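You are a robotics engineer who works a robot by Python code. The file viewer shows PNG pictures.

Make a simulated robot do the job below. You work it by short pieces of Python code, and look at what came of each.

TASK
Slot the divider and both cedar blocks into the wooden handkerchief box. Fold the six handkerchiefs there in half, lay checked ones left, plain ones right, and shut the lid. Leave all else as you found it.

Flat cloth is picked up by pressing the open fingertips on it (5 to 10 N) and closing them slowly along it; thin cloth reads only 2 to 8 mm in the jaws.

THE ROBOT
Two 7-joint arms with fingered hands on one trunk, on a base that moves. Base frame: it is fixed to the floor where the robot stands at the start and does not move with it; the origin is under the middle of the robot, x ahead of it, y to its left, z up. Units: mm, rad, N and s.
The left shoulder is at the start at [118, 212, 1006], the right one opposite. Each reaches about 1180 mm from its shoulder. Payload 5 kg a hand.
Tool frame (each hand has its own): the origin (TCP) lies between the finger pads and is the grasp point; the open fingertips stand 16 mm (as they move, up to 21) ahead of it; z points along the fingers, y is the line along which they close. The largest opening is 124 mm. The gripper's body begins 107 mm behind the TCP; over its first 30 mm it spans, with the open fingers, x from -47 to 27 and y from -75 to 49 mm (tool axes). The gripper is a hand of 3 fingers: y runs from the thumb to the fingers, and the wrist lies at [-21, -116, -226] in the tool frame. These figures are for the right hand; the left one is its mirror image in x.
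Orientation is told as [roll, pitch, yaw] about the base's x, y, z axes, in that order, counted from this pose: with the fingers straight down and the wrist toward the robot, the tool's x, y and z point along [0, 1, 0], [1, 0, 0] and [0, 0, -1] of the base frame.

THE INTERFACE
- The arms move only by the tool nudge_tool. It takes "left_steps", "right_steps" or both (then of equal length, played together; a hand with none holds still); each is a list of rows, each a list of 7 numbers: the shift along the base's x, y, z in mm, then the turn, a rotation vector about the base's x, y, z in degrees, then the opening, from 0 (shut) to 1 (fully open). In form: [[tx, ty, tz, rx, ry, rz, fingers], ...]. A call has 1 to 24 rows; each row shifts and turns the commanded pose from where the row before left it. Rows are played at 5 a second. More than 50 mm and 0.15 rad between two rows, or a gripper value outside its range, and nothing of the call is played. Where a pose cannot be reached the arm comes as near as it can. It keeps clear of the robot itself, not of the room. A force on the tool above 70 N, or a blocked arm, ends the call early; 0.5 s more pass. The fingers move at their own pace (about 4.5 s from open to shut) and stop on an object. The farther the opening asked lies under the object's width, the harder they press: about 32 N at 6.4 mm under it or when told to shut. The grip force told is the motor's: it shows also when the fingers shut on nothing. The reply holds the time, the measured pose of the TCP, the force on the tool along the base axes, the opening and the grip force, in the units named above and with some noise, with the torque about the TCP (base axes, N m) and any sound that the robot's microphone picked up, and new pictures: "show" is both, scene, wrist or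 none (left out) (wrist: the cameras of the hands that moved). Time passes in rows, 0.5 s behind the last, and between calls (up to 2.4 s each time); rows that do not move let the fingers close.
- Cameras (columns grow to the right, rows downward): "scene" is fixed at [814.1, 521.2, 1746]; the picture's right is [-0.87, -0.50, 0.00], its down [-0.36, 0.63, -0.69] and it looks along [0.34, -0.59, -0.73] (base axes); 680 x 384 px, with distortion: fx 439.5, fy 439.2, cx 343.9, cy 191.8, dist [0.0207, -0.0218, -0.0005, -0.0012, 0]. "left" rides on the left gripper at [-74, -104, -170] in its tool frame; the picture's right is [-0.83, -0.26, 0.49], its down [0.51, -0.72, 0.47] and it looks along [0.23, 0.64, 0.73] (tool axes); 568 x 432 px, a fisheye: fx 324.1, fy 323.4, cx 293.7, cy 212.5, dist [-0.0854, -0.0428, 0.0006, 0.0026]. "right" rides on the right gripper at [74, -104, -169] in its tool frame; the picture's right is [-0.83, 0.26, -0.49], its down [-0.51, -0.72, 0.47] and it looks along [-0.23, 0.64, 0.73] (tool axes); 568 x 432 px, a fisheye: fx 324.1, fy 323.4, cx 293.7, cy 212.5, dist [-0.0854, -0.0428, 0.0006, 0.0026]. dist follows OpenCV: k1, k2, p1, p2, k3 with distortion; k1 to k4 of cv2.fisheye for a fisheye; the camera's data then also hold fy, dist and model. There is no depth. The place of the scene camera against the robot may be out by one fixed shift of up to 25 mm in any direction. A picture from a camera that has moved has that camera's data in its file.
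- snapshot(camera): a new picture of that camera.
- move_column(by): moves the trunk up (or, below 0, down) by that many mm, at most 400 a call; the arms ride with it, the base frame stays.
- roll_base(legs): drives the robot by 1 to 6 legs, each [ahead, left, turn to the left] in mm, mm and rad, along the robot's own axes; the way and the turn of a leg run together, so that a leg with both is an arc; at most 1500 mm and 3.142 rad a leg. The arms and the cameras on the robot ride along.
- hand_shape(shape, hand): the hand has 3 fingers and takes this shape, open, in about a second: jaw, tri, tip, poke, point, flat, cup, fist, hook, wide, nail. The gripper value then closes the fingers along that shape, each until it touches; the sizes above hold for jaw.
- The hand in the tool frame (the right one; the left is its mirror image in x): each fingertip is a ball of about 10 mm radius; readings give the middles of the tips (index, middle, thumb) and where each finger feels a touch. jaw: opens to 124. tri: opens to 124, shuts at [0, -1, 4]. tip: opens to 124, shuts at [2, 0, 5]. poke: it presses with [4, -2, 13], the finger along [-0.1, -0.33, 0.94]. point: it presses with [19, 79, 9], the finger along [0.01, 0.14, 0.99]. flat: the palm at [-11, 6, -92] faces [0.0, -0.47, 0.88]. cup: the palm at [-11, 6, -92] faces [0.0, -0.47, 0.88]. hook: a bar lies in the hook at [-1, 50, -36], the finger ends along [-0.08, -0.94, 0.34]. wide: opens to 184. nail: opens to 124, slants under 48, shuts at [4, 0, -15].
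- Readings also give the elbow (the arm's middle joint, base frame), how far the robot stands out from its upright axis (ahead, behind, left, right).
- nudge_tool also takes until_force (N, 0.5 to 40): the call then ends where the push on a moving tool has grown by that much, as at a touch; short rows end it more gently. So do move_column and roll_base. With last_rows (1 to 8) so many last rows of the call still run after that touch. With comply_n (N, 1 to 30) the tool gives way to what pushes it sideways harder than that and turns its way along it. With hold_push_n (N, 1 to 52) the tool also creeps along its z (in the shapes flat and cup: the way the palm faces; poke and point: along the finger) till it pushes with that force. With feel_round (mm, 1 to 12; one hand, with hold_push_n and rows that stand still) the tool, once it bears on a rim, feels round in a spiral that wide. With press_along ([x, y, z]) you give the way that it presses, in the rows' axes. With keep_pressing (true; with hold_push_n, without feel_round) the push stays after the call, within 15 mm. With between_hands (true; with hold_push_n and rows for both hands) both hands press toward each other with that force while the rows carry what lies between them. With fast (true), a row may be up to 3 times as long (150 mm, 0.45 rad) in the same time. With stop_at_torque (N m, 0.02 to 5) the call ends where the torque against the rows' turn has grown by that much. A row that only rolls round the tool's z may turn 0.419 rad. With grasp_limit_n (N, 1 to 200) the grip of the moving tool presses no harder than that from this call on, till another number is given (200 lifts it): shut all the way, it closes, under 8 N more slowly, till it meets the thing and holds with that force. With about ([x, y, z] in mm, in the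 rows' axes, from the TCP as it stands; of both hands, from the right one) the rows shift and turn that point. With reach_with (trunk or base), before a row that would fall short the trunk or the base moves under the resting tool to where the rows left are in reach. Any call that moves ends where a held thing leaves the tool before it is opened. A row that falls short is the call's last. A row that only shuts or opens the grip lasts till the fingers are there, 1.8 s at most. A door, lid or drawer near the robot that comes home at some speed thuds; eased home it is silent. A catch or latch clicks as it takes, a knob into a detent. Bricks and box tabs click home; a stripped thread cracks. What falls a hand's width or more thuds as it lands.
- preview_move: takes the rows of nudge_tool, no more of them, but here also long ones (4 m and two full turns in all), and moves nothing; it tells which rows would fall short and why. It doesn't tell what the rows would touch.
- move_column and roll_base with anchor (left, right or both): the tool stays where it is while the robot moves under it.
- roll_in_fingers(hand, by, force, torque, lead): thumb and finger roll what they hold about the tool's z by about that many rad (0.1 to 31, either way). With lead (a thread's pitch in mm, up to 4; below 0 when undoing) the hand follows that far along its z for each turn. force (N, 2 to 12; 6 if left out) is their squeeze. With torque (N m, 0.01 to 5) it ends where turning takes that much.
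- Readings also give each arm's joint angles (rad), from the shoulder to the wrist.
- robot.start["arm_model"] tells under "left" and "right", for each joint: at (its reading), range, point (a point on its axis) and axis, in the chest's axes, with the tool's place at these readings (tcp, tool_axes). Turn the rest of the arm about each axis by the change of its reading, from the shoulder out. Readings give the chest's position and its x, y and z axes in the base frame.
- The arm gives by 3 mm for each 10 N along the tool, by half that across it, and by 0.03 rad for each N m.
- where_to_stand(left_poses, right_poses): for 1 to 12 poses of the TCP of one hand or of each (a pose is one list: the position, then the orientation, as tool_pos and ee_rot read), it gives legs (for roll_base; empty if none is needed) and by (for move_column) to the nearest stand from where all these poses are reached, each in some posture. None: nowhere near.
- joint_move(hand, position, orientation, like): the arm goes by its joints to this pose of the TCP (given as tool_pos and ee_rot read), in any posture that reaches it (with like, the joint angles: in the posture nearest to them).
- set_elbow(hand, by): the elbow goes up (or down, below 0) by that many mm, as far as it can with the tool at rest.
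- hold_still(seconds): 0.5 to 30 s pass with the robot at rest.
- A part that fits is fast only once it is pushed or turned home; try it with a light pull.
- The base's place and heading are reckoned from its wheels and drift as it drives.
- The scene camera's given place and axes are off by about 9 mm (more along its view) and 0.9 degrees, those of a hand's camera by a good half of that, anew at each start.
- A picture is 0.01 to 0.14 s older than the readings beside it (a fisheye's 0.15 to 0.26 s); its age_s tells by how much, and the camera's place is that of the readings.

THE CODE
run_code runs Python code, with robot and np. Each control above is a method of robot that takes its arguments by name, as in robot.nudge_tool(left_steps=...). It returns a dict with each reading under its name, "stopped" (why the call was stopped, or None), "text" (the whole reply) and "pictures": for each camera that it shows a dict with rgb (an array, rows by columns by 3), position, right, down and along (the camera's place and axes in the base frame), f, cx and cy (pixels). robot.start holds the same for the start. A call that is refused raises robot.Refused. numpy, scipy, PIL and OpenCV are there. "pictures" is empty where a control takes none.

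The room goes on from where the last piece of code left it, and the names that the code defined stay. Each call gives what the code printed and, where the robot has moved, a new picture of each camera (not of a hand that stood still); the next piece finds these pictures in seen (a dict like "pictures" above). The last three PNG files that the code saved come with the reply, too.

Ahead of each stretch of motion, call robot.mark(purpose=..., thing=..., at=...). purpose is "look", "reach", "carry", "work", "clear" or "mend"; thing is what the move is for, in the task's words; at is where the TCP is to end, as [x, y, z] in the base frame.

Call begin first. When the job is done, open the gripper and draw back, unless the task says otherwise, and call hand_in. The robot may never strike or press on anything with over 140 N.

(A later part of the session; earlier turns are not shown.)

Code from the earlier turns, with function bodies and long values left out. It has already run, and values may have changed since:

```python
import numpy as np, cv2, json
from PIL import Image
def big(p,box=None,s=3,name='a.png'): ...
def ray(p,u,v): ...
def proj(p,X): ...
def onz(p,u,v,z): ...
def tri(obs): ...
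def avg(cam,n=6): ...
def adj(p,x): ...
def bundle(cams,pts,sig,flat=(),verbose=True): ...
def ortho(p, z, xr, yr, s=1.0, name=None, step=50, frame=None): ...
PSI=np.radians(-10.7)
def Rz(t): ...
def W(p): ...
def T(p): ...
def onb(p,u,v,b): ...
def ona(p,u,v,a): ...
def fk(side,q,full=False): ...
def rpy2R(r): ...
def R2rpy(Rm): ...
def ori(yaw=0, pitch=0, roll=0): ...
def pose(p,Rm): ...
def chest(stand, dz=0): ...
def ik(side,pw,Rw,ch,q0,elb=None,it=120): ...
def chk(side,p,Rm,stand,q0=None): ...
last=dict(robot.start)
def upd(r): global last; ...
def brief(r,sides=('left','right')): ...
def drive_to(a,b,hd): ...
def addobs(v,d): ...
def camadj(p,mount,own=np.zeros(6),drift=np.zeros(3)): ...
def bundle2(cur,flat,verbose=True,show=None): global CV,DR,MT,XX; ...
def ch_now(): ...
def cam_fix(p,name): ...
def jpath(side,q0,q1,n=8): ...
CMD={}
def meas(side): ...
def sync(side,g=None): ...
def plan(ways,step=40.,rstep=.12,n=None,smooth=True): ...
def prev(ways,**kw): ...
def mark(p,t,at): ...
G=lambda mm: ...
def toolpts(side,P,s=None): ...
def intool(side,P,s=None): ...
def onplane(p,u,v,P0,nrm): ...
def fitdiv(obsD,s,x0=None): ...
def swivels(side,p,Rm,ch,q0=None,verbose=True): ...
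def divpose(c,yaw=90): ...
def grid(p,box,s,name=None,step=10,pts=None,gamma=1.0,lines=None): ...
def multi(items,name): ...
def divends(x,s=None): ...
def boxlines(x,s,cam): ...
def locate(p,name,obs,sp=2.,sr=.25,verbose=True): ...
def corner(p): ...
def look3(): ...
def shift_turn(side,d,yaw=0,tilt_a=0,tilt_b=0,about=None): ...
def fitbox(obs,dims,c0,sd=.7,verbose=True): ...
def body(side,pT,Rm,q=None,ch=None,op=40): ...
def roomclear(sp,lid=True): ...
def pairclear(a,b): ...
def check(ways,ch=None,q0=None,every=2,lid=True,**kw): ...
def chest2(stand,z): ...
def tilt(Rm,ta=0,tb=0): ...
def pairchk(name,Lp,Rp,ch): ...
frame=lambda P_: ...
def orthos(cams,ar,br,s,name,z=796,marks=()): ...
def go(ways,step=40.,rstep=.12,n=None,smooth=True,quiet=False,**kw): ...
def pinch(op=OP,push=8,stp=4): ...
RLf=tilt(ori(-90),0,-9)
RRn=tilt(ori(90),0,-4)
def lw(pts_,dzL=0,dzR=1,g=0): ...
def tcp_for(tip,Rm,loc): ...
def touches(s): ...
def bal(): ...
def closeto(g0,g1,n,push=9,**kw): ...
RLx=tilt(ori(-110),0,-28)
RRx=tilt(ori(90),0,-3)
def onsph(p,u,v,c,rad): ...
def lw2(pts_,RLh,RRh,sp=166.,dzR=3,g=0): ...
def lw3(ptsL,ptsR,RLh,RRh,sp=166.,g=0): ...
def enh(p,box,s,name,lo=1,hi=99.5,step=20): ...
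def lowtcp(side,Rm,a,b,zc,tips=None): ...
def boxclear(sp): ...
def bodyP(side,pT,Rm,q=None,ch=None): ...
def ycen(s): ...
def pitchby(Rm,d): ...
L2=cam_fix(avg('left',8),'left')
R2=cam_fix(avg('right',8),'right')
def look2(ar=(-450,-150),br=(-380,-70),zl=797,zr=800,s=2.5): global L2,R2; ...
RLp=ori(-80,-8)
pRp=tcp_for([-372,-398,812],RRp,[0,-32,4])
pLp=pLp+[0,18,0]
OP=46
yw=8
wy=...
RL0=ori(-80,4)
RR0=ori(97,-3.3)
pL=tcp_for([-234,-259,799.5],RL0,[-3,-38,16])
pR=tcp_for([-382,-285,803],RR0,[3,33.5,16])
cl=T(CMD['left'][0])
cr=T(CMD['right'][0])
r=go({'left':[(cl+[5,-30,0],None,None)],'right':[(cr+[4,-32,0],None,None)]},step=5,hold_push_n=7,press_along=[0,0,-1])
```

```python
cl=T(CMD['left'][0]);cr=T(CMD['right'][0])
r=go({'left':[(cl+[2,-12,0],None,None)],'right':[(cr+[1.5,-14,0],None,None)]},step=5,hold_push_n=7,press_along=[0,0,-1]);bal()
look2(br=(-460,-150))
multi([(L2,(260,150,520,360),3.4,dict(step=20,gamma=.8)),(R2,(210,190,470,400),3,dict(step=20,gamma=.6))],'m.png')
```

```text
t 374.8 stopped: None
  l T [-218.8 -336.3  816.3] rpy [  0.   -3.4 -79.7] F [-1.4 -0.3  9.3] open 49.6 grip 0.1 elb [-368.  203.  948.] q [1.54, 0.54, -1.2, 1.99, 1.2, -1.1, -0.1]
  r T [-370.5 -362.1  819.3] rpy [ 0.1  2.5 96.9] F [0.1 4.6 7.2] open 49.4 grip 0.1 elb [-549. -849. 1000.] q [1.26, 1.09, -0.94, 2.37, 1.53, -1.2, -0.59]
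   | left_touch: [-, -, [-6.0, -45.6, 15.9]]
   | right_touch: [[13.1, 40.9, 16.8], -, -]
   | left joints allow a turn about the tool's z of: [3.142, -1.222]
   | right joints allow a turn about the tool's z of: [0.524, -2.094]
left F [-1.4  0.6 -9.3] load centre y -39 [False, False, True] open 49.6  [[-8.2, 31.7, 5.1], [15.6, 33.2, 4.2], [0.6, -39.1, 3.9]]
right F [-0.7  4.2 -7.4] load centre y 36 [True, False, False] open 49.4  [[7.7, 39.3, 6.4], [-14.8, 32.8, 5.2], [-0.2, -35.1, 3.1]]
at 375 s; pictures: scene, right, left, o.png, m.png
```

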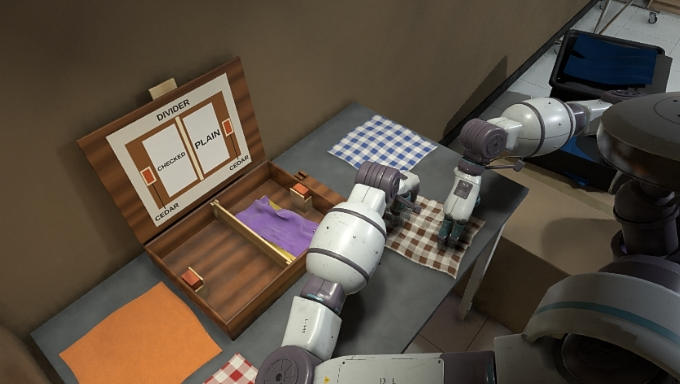

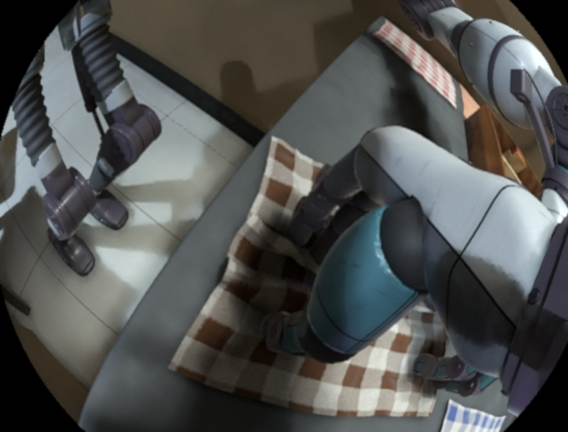

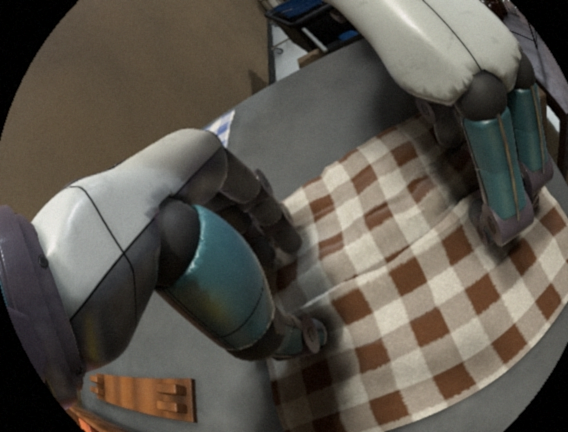

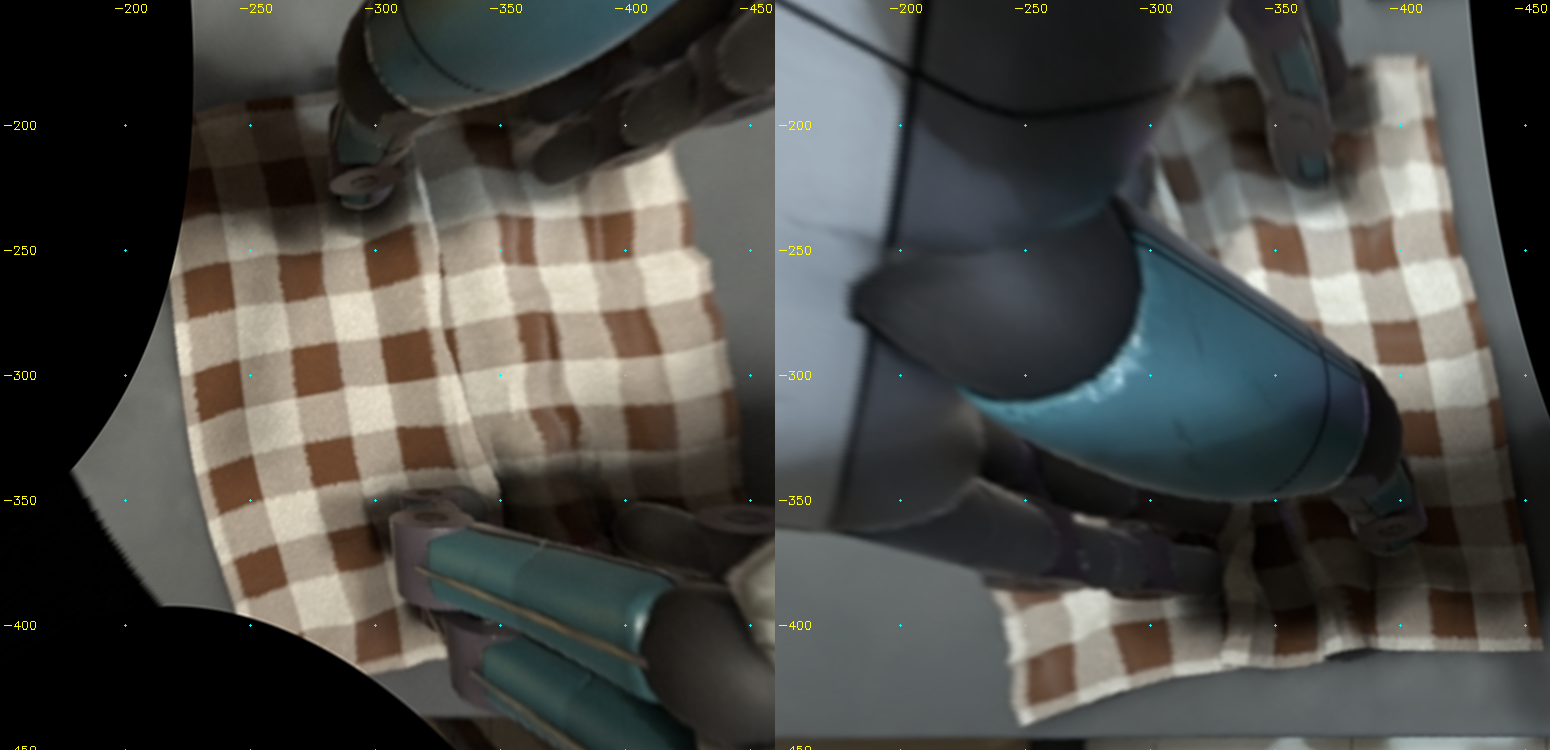

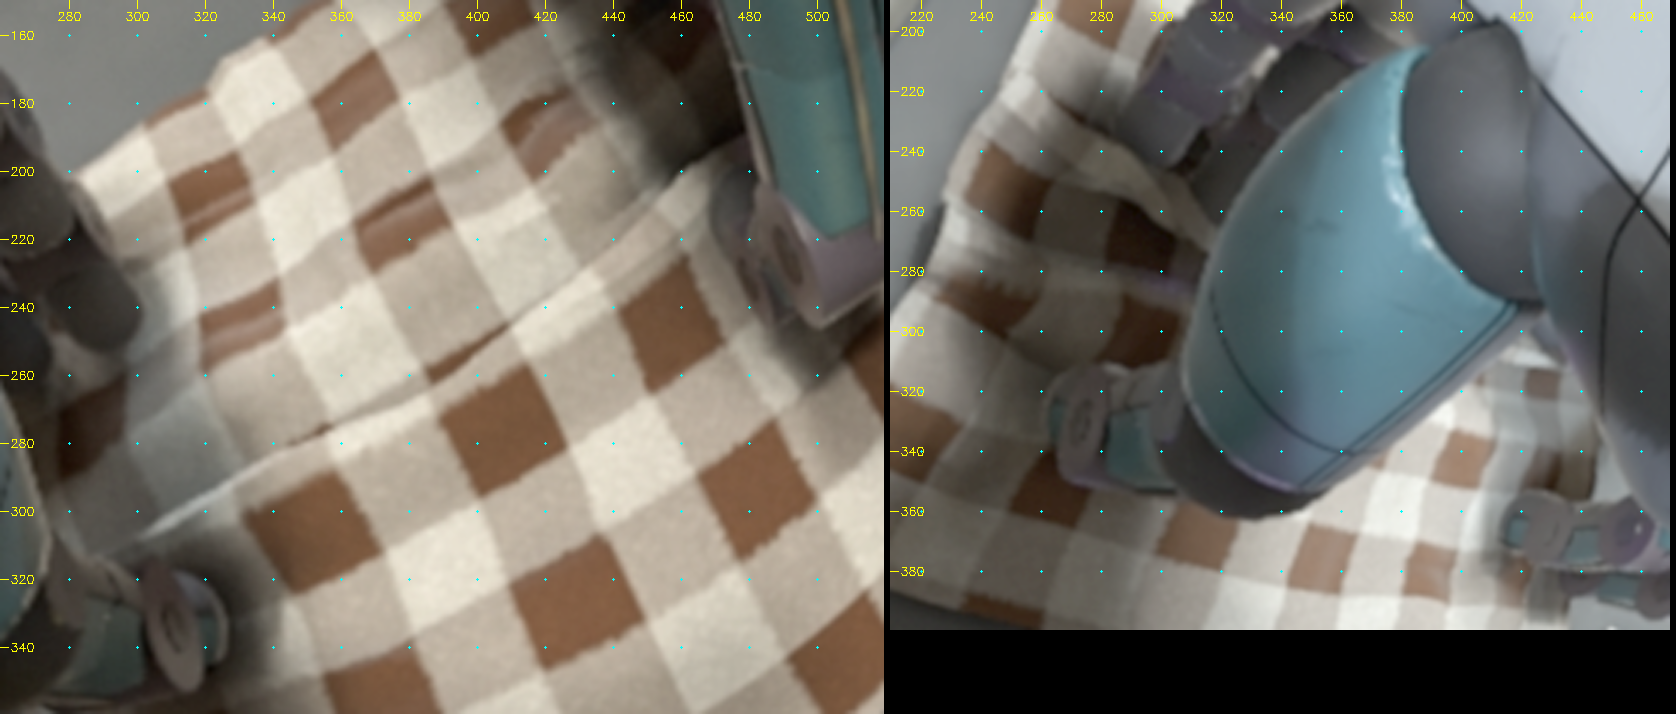

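```python
RL0=ori(-80,.35);RR0=ori(98,.3)
cl=T(CMD['left'][0]);cr=T(CMD['right'][0])
mark('reach','brown checked handkerchief: its ridge',[-373,-346,818])
r=go({'left':[(cl+[0,0,8],None,G(46))],'right':[(cr+[0,0,8],None,G(46))]},n=[1],quiet=True)
r=go({'left':[([-222,-318,819],RL0,G(23))],'right':[([-373,-346,822],RR0,G(23))]},n=[5]);bal()
look2(br=(-460,-150))
multi([(L2,(260,150,520,360),3.4,dict(step=20,gamma=.8)),(R2,(210,190,470,400),3,dict(step=20,gamma=.6))],'m.png')
```

```text
t 377.2 stopped: None
  l T [-222.6 -318.5  817.5] rpy [  0.   -0.3 -79.9] F [ 0.1  0.5 -0.4] open 20.2 grip 0.1 elb [-367.  211.  957.] q [1.56, 0.55, -1.21, 2.0, 1.21, -1.15, -0.09]
  r T [-372.7 -347.1  821.4] rpy [ 0.1 -0.3 97.7] F [ 0.3 -0.5  0.3] open 21.1 grip 0.1 elb [-548. -846.  993.] q [1.24, 1.08, -0.93, 2.37, 1.55, -1.18, -0.61]
   | left joints allow a turn about the tool's z of: [3.142, -1.396]
   | right joints allow a turn about the tool's z of: [0.524, -2.094]
left F [ 0.2 -0.5  0.4] load centre y nan [False, False, False] open 20.2  [[-7.9, 19.9, 5.1], [15.5, 21.2, 5.1], [0.3, -20.3, 4.2]]
right F [-0.2 -0.5 -0.3] load centre y nan [False, False, False] open 21.1  [[7.8, 17.8, 4.8], [-15.0, 19.7, 4.1], [1.0, -18.1, 3.1]]
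at 377 s; pictures: scene, right, left, o.png, m.png
```

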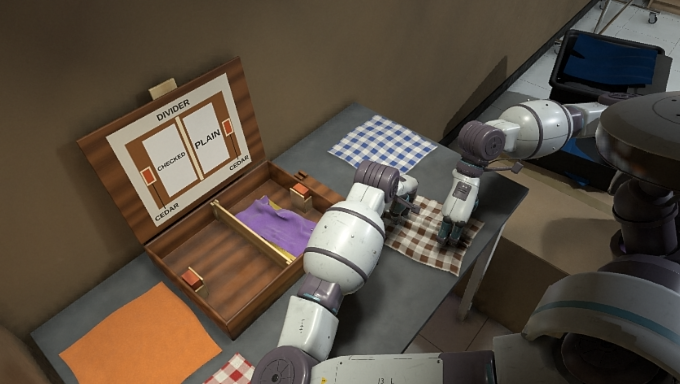

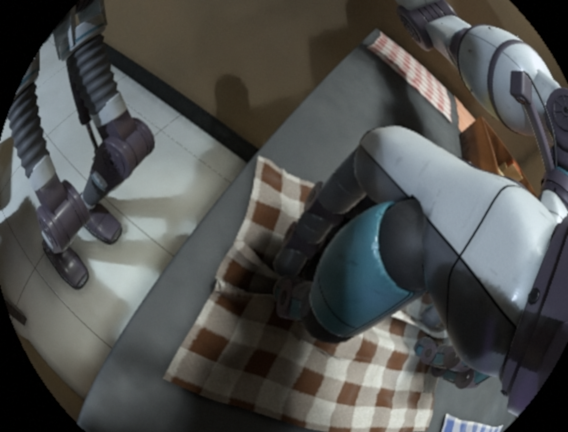

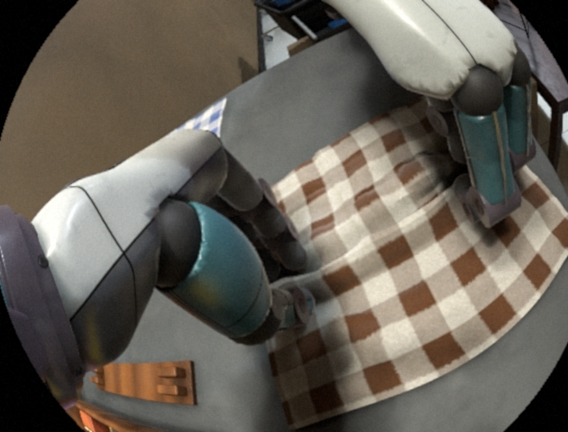

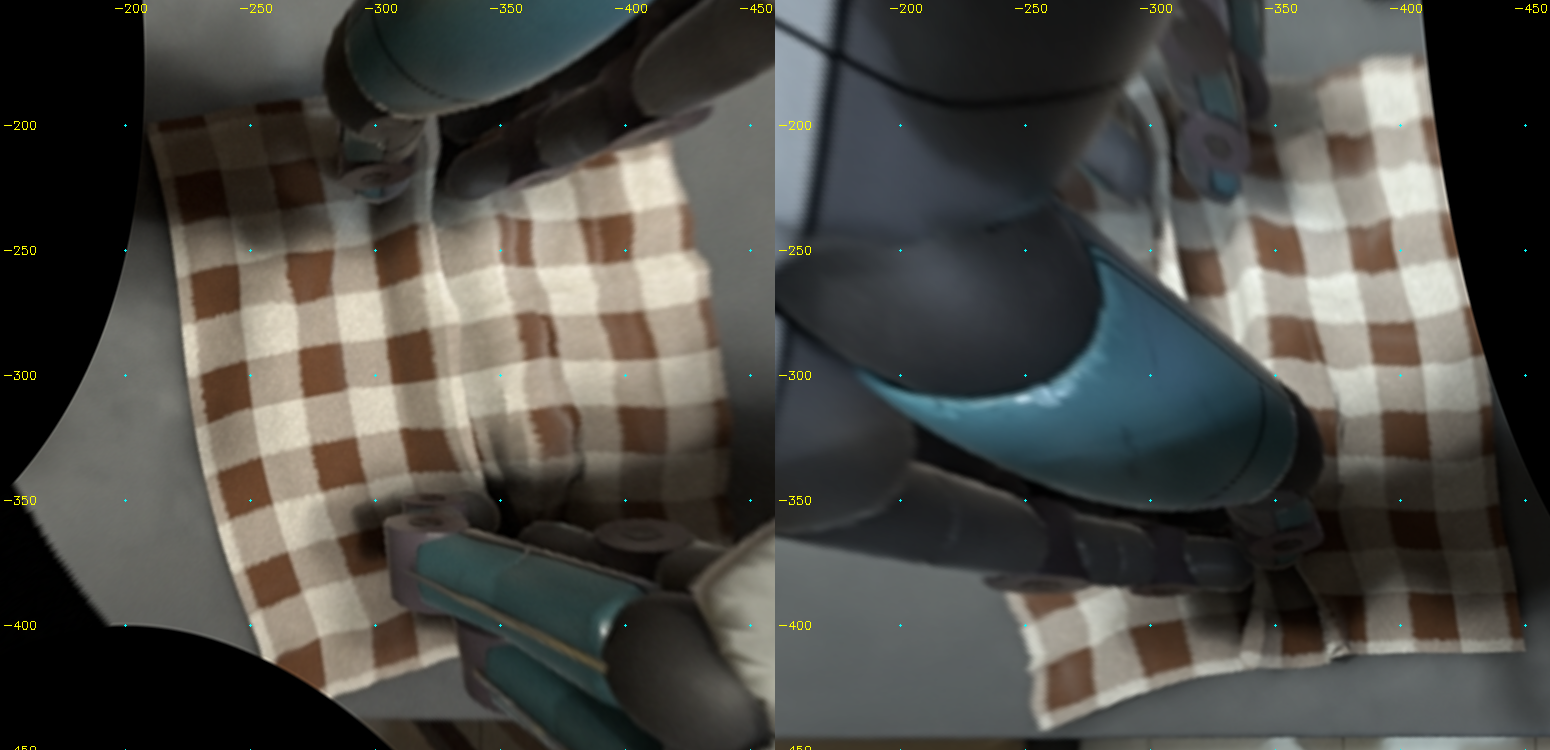

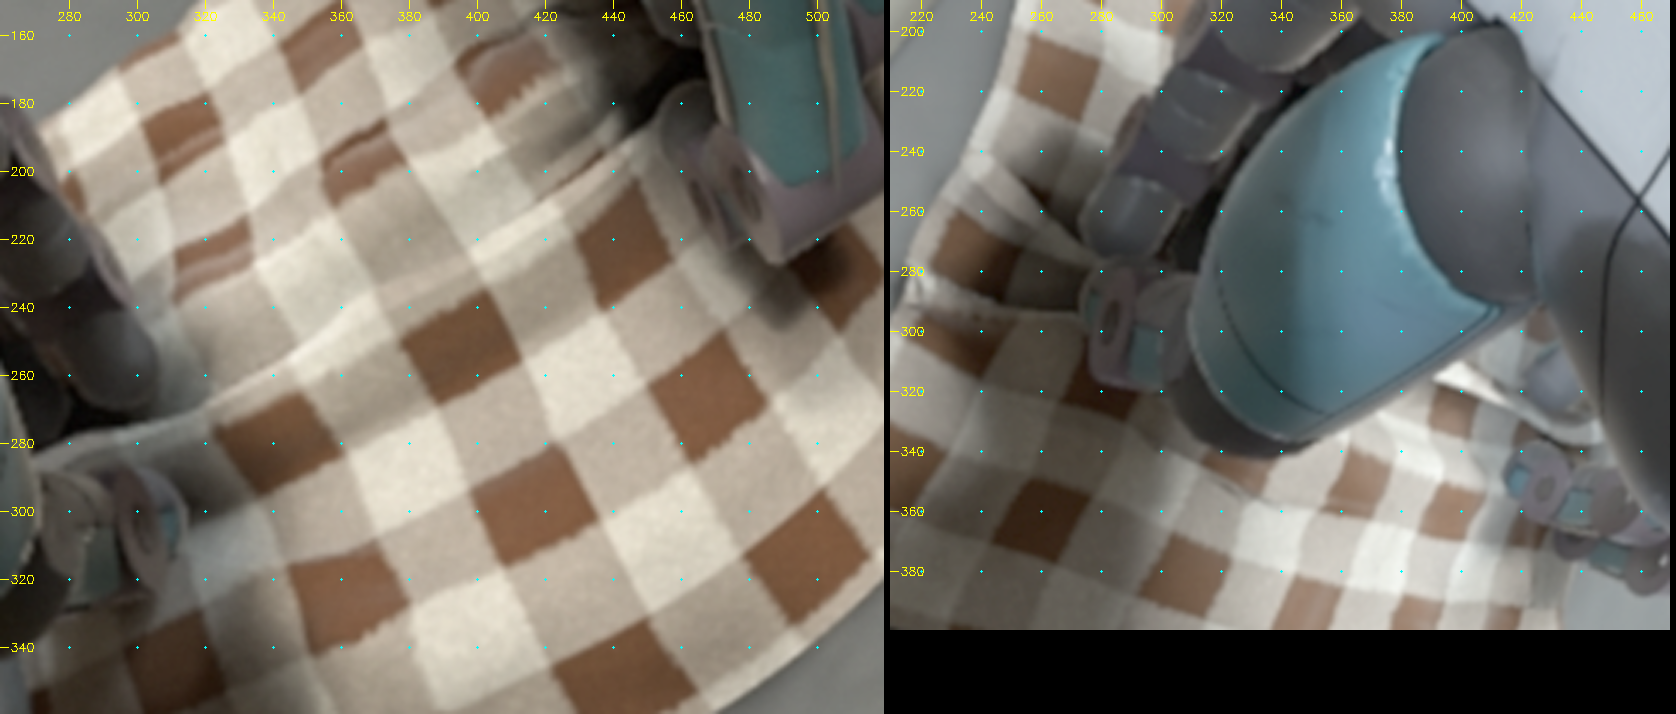

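```python
brief(last,['left','right'])
```

```text
t 377.2 stopped: None
  l T [-222.6 -318.5  817.5] rpy [  0.   -0.3 -79.9] F [ 0.1  0.5 -0.4] open 20.2 grip 0.1 elb [-367.  211.  957.] q [1.56, 0.55, -1.21, 2.0, 1.21, -1.15, -0.09]
  r T [-372.7 -347.1  821.4] rpy [ 0.1 -0.3 97.7] F [ 0.3 -0.5  0.3] open 21.1 grip 0.1 elb [-548. -846.  993.] q [1.24, 1.08, -0.93, 2.37, 1.55, -1.18, -0.61]
   | left joints allow a turn about the tool's z of: [3.142, -1.396]
   | right joints allow a turn about the tool's z of: [0.524, -2.094]
at 377 s; pictures: none, as the robot has not moved
```

```python
look2(ar=(-470,-150),br=(-480,-170),s=2.)
sc=avg('scene',6);Image.fromarray(cv2.resize(sc['rgb'],None,fx=2,fy=2,interpolation=cv2.INTER_CUBIC)).save('s.png')
```

```text
at 377 s; pictures: m.png, o.png, s.png
```

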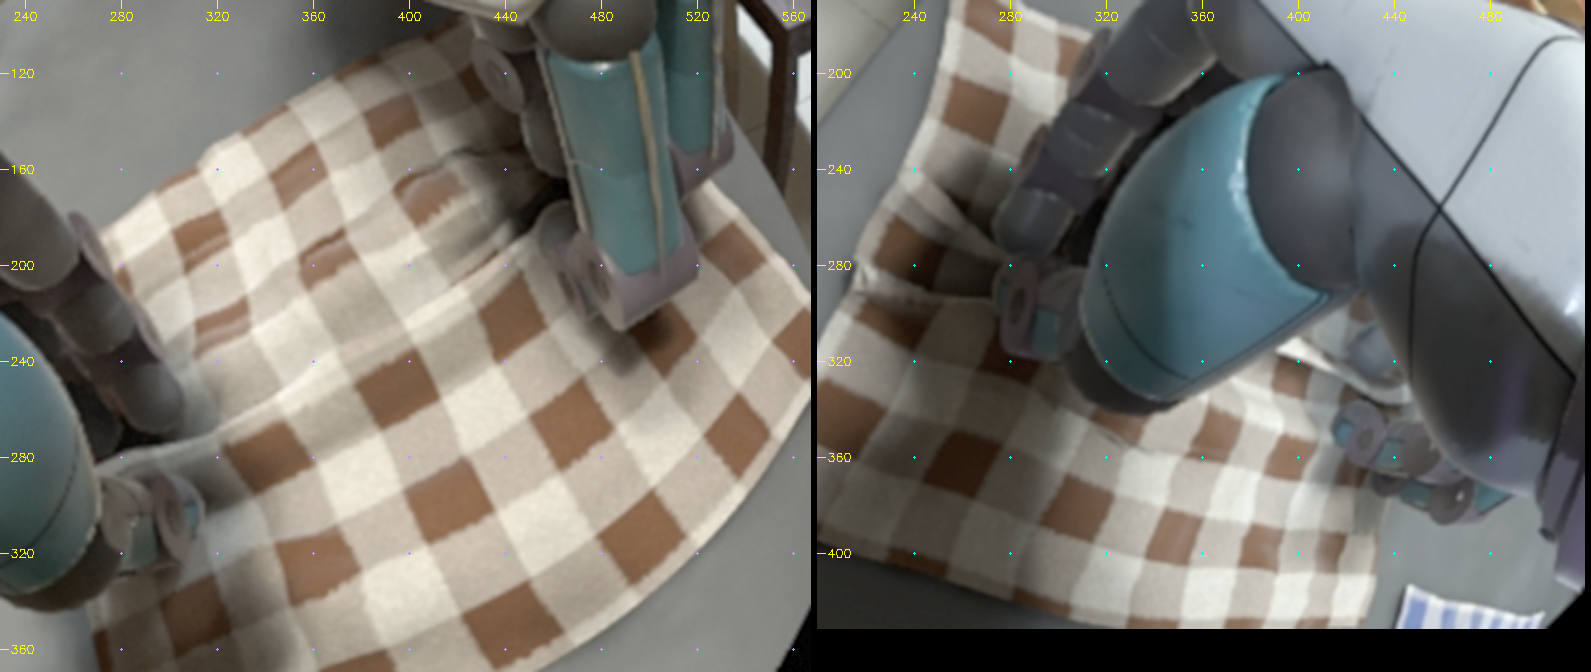

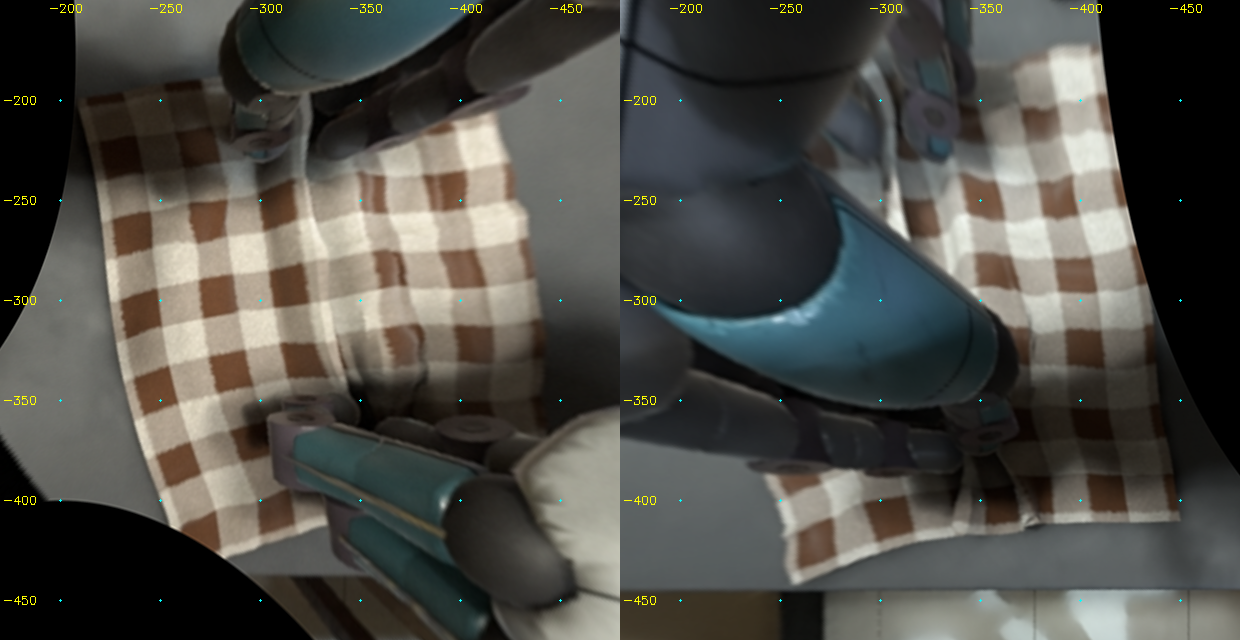

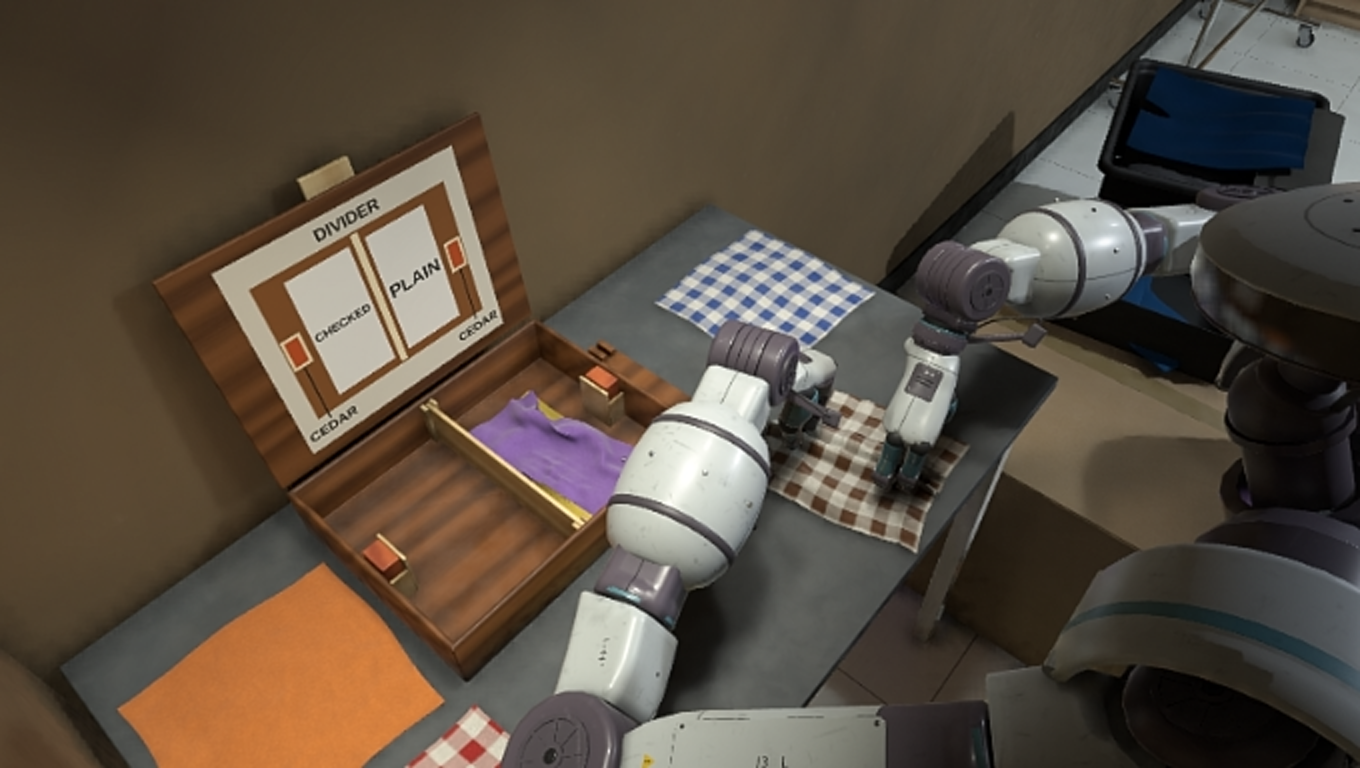

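```python
mark('reach','brown checked handkerchief',[-222.6,-318.5,813])
N0=(None,None,None)
r=go({'left':[N0],'right':[N0]},n=[4],hold_push_n=4);bal()
```

```text
t 378.6 stopped: None
  l T [-222.4 -318.5  813.9] rpy [  0.1  -0.1 -79.9] F [0.4 0.6 5. ] open 23.2 grip 0.0 elb [-367.  209.  955.] q [1.56, 0.55, -1.21, 2.0, 1.2, -1.15, -0.1]
  r T [-373.1 -347.1  816.9] rpy [ 0.1 -0.3 97.7] F [ 0.2 -0.7  3.6] open 22.6 grip 0.0 elb [-549. -845.  991.] q [1.24, 1.08, -0.93, 2.37, 1.54, -1.17, -0.61]
   | left_mean force: [0.38, 0.43, 2.42]
   | left_touch: [[-13.5, 20.9, 15.6], -, [-4.7, -26.7, 16.8]]
   | right_mean force: [0.31, -0.45, 1.2]
   | right_touch: [-, -, [6.2, -25.6, 15.2]]
   | left joints allow a turn about the tool's z of: [3.142, -1.396]
   | right joints allow a turn about the tool's z of: [0.524, -2.094]
left F [ 0.5 -0.5 -5. ] load centre y 20 [True, False, True] open 23.2  [[-7.9, 19.9, 5.1], [15.5, 21.2, 5.1], [-0.7, -23.7, 2.8]]
right F [-0.1 -0.7 -3.6] load centre y 0 [False, False, True] open 22.6  [[8.2, 20.1, 4.4], [-15.4, 21.0, 4.9], [0.4, -21.3, 3.7]]
at 379 s; pictures: scene, right, left
```

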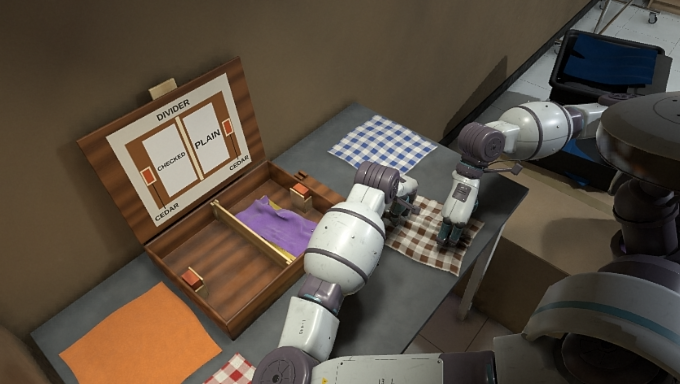

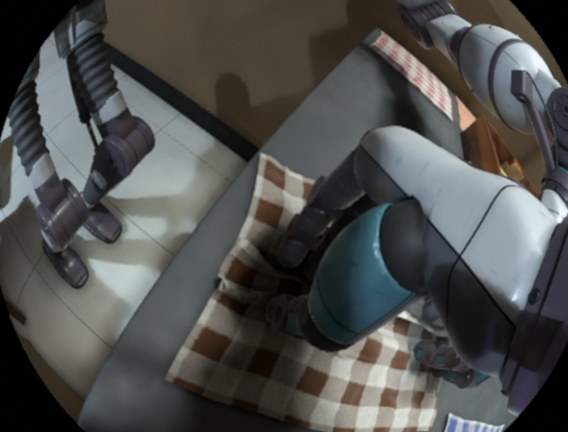

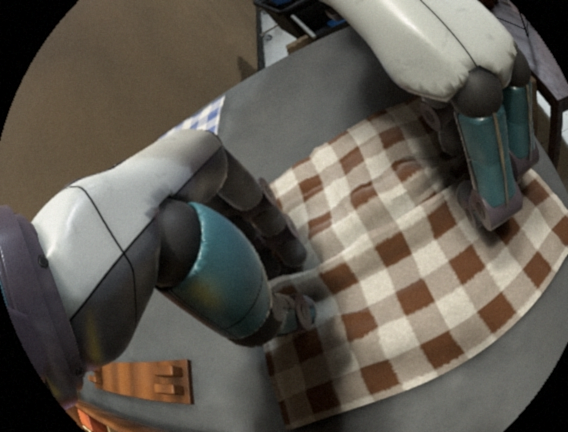

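```python
mark('work','brown checked handkerchief',[-222.6,-318.5,813])
r=go({'left':[(None,None,0)],'right':[(None,None,0)]},n=[10],hold_push_n=4,grasp_limit_n=7.5);bal()
look2(ar=(-470,-150),br=(-480,-170),s=2.)
```

```text
t 382.5 stopped: None
  l T [-222.2 -318.   814.1] rpy [  0.1  -0.1 -79.9] F [-0.1  2.6  4.4] open 0.0 grip 7.3 elb [-368.  210.  955.] q [1.56, 0.55, -1.21, 2.0, 1.21, -1.15, -0.1]
  r T [-373.1 -346.3  817.5] rpy [ 0.  -0.3 97.7] F [0.9 0.5 3.3] open 0.0 grip 7.2 elb [-548. -844.  991.] q [1.24, 1.08, -0.93, 2.37, 1.54, -1.17, -0.61]
   | left_mean force: [0.39, 2.13, 3.74]
   | left_touch: [-, -, [-5.6, -12.6, 16.3]]
   | right_mean force: [1.19, 1.06, 3.82]
   | left joints allow a turn about the tool's z of: [3.142, -1.396]
   | right joints allow a turn about the tool's z of: [0.524, -2.094]
left F [ 0.4 -2.6 -4.4] load centre y -6 [False, False, True] open 0.0  [[-7.6, 11.3, 3.8], [15.8, 3.0, 4.8], [-1.3, -8.0, 3.6]]
right F [-1.   0.4 -3.3] load centre y -13 [False, False, False] open 0.0  [[9.0, 13.8, 4.1], [-15.5, 2.8, 5.1], [0.9, -5.4, 2.3]]
at 383 s; pictures: scene, right, left, m.png, o.png
```

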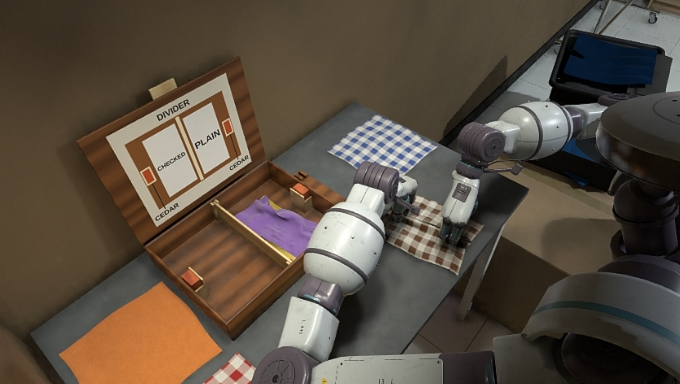

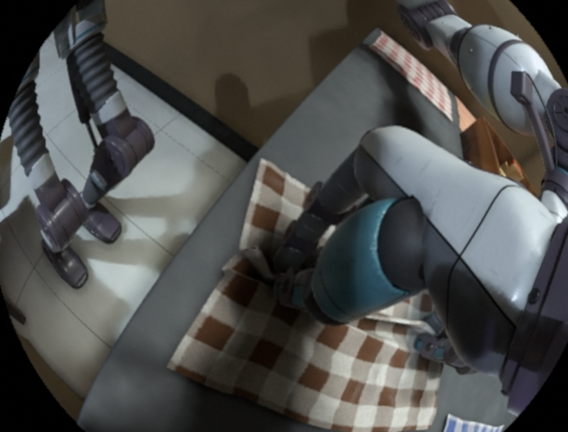

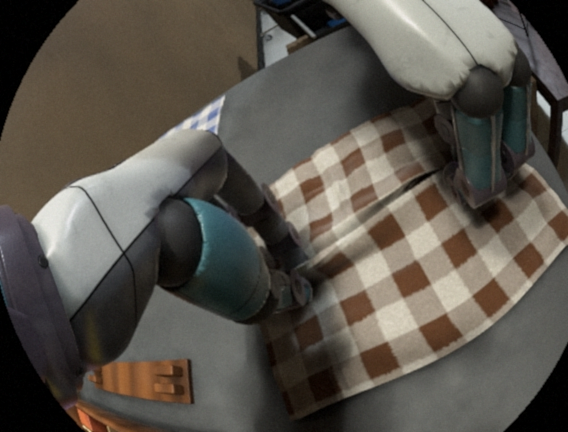

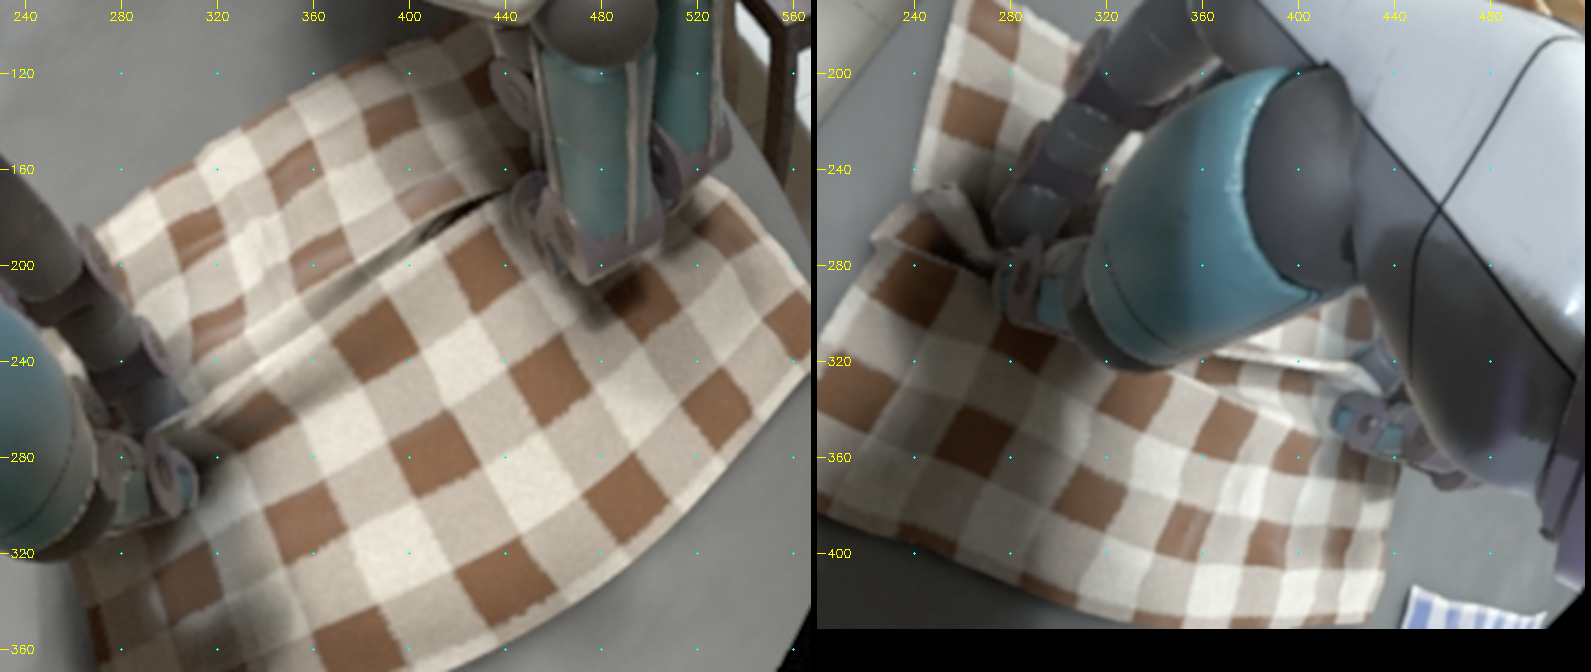

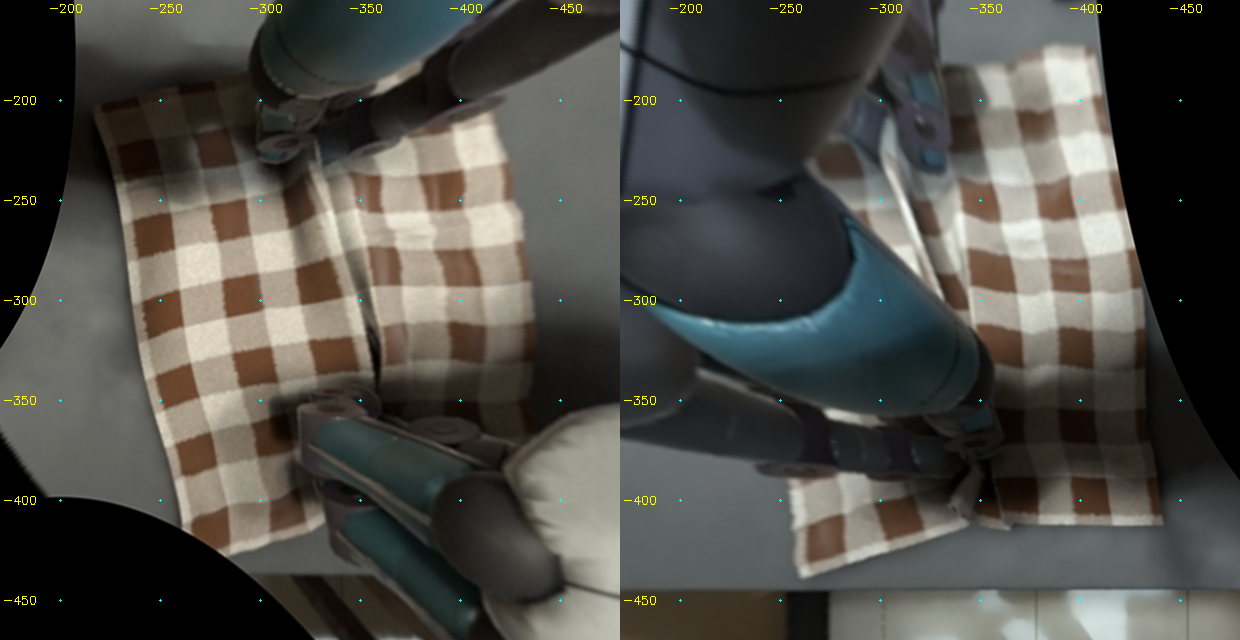

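```python
mark('carry','brown checked handkerchief',[80,110,840])
pL=T(CMD['left'][0]);pR=T(CMD['right'][0]);u=(pL-pR);u[2]=0;u/=np.linalg.norm(u)
r=go({'left':[(pL+[0,0,28]+2*u,None,0)],'right':[(pR+[0,0,28]-2*u,None,0)]},step=7);bal()
look2(ar=(-470,-150),br=(-480,-170),s=2.)
```

```text
t 384.0 stopped: None
  l T [-221.  -318.   840.2] rpy [  0.   -0.3 -79.9] F [ 0.1  0.1 -0.2] open 0.0 grip 7.5 elb [-361.  209.  966.] q [1.58, 0.55, -1.19, 2.01, 1.24, -1.18, -0.08]
  r T [-375.  -347.2  844. ] rpy [ 0.1 -0.3 97.8] F [ 0.5 -0.   0.6] open 0.0 grip 7.8 elb [-543. -847.  999.] q [1.27, 1.08, -0.9, 2.39, 1.58, -1.2, -0.58]
   | left joints allow a turn about the tool's z of: [3.142, -1.396]
   | right joints allow a turn about the tool's z of: [0.349, -2.094]
left F [ 0.1 -0.1  0.2] load centre y nan [False, False, False] open 0.0  [[-8.6, 11.8, 4.1], [15.8, 3.0, 4.8], [-0.6, -7.7, 4.4]]
right F [-0.5 -0.1 -0.6] load centre y nan [False, False, False] open 0.0  [[9.0, 13.8, 4.1], [-15.1, 2.3, 4.1], [0.9, -5.4, 2.3]]
at 384 s; pictures: scene, right, left, m.png, o.png
```

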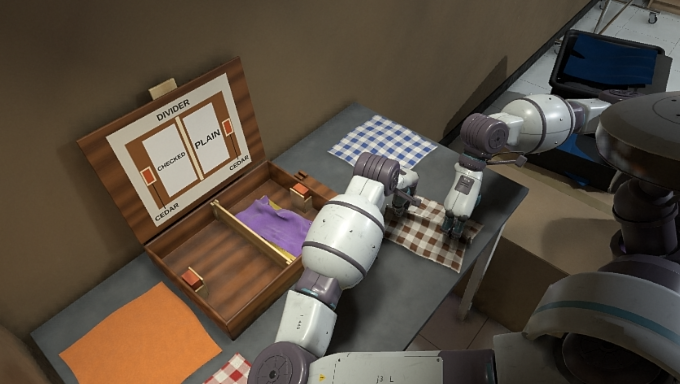

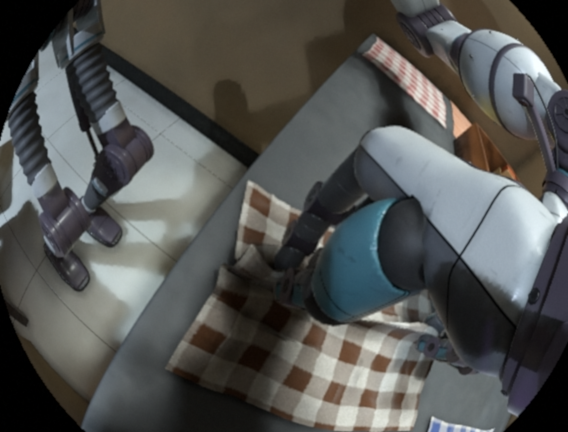

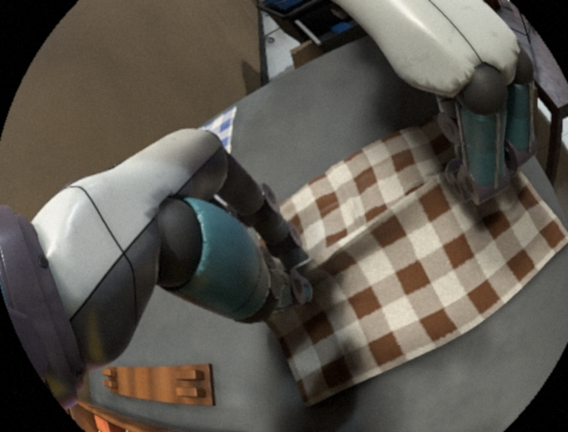

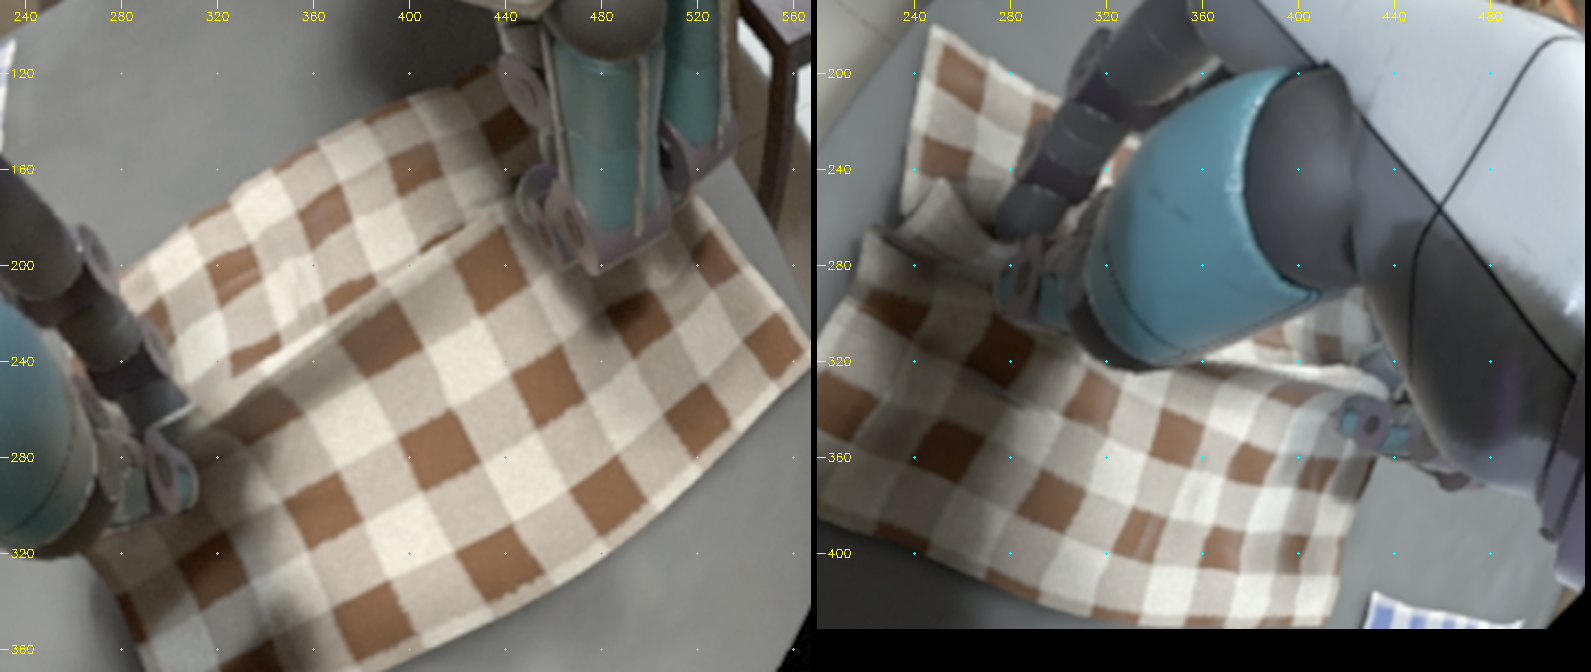

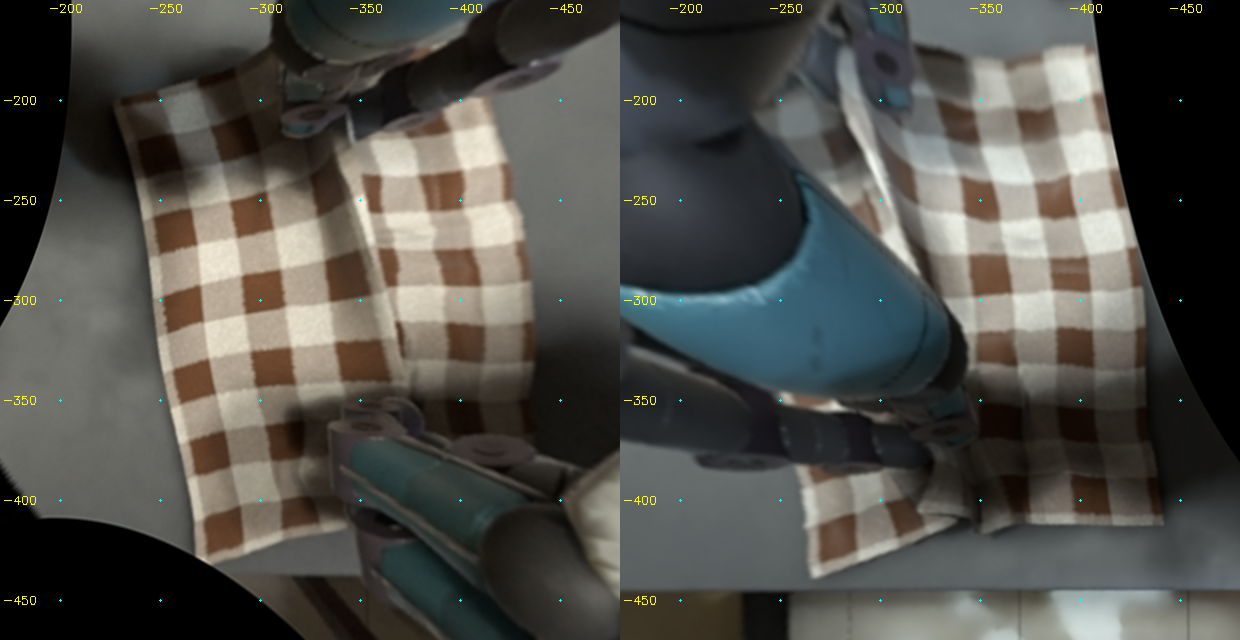

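```python
for n_,R_ in (('RLf',RLf),('RRn',RRn),('RLx',RLx),('RRx',RRx)):
    print(n_,(Rz(-PSI)@R_).round(2).tolist())
print(last['text'])
```

```text
RLf [[0.99, 0.0, 0.16], [0.0, -1.0, 0.0], [0.16, 0.0, -0.99]]
RRn [[-1.0, -0.0, 0.07], [0.0, 1.0, -0.0], [-0.07, -0.0, -1.0]]
RLx [[0.83, -0.3, 0.47], [-0.34, -0.94, -0.0], [0.44, -0.16, -0.88]]
RRx [[-1.0, -0.0, 0.05], [-0.0, 1.0, 0.0], [-0.05, 0.0, -1.0]]
t: 384.0
left_tool_pos: [1052.1, -202.2, 840.2]
left_ee_rot: [0.0, -0.005, -1.581]
left_ft_force: [0.1, 0.1, -0.2]
left_wrist_torque: [-0.02, 0.09, -0.03]
left_opening: 0.0
left_finger_force: 7.5
left_shape: jaw
left_fingertips: [[-8.6, 11.8, 4.1], [15.8, 3.0, 4.8], [-0.6, -7.7, 4.4]]
left_joint angles: [1.585, 0.55, -1.187, 2.014, 1.236, -1.178, -0.082]
left_elbow: [1012.1, 342.0, 966.1]
right_tool_pos: [895.4, -202.3, 844.0]
right_ee_rot: [0.002, -0.005, 1.52]
right_ft_force: [0.5, -0.1, 0.6]
right_wrist_torque: [-0.01, 0.0, 0.02]
right_opening: 0.0
right_finger_force: 7.8
right_shape: jaw
right_fingertips: [[9.0, 13.8, 4.1], [-15.1, 2.3, 4.1], [0.9, -5.4, 2.3]]
right_joint angles: [1.272, 1.08, -0.901, 2.393, 1.583, -1.201, -0.581]
right_elbow: [637.2, -662.1, 999.2]
left joints allow a turn about the tool's z of: [3.142, -1.396]
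right joints allow a turn about the tool's z of: [0.349, -2.094]
trunk travel left (down, up): [-367.0, 197.0]
robot x, y, heading: [488.5, -4.4, -0.176]
stands out: [650.0, 280.0, 520.0, 710.0]
chest position: [552.4, -15.7, 1183.4]
chest axes: [[0.8374, -0.1515, -0.5252], [0.178, 0.984, 0.0], [0.5168, -0.0935, 0.851]]
at 384 s; pictures: none, as the robot has not moved
```

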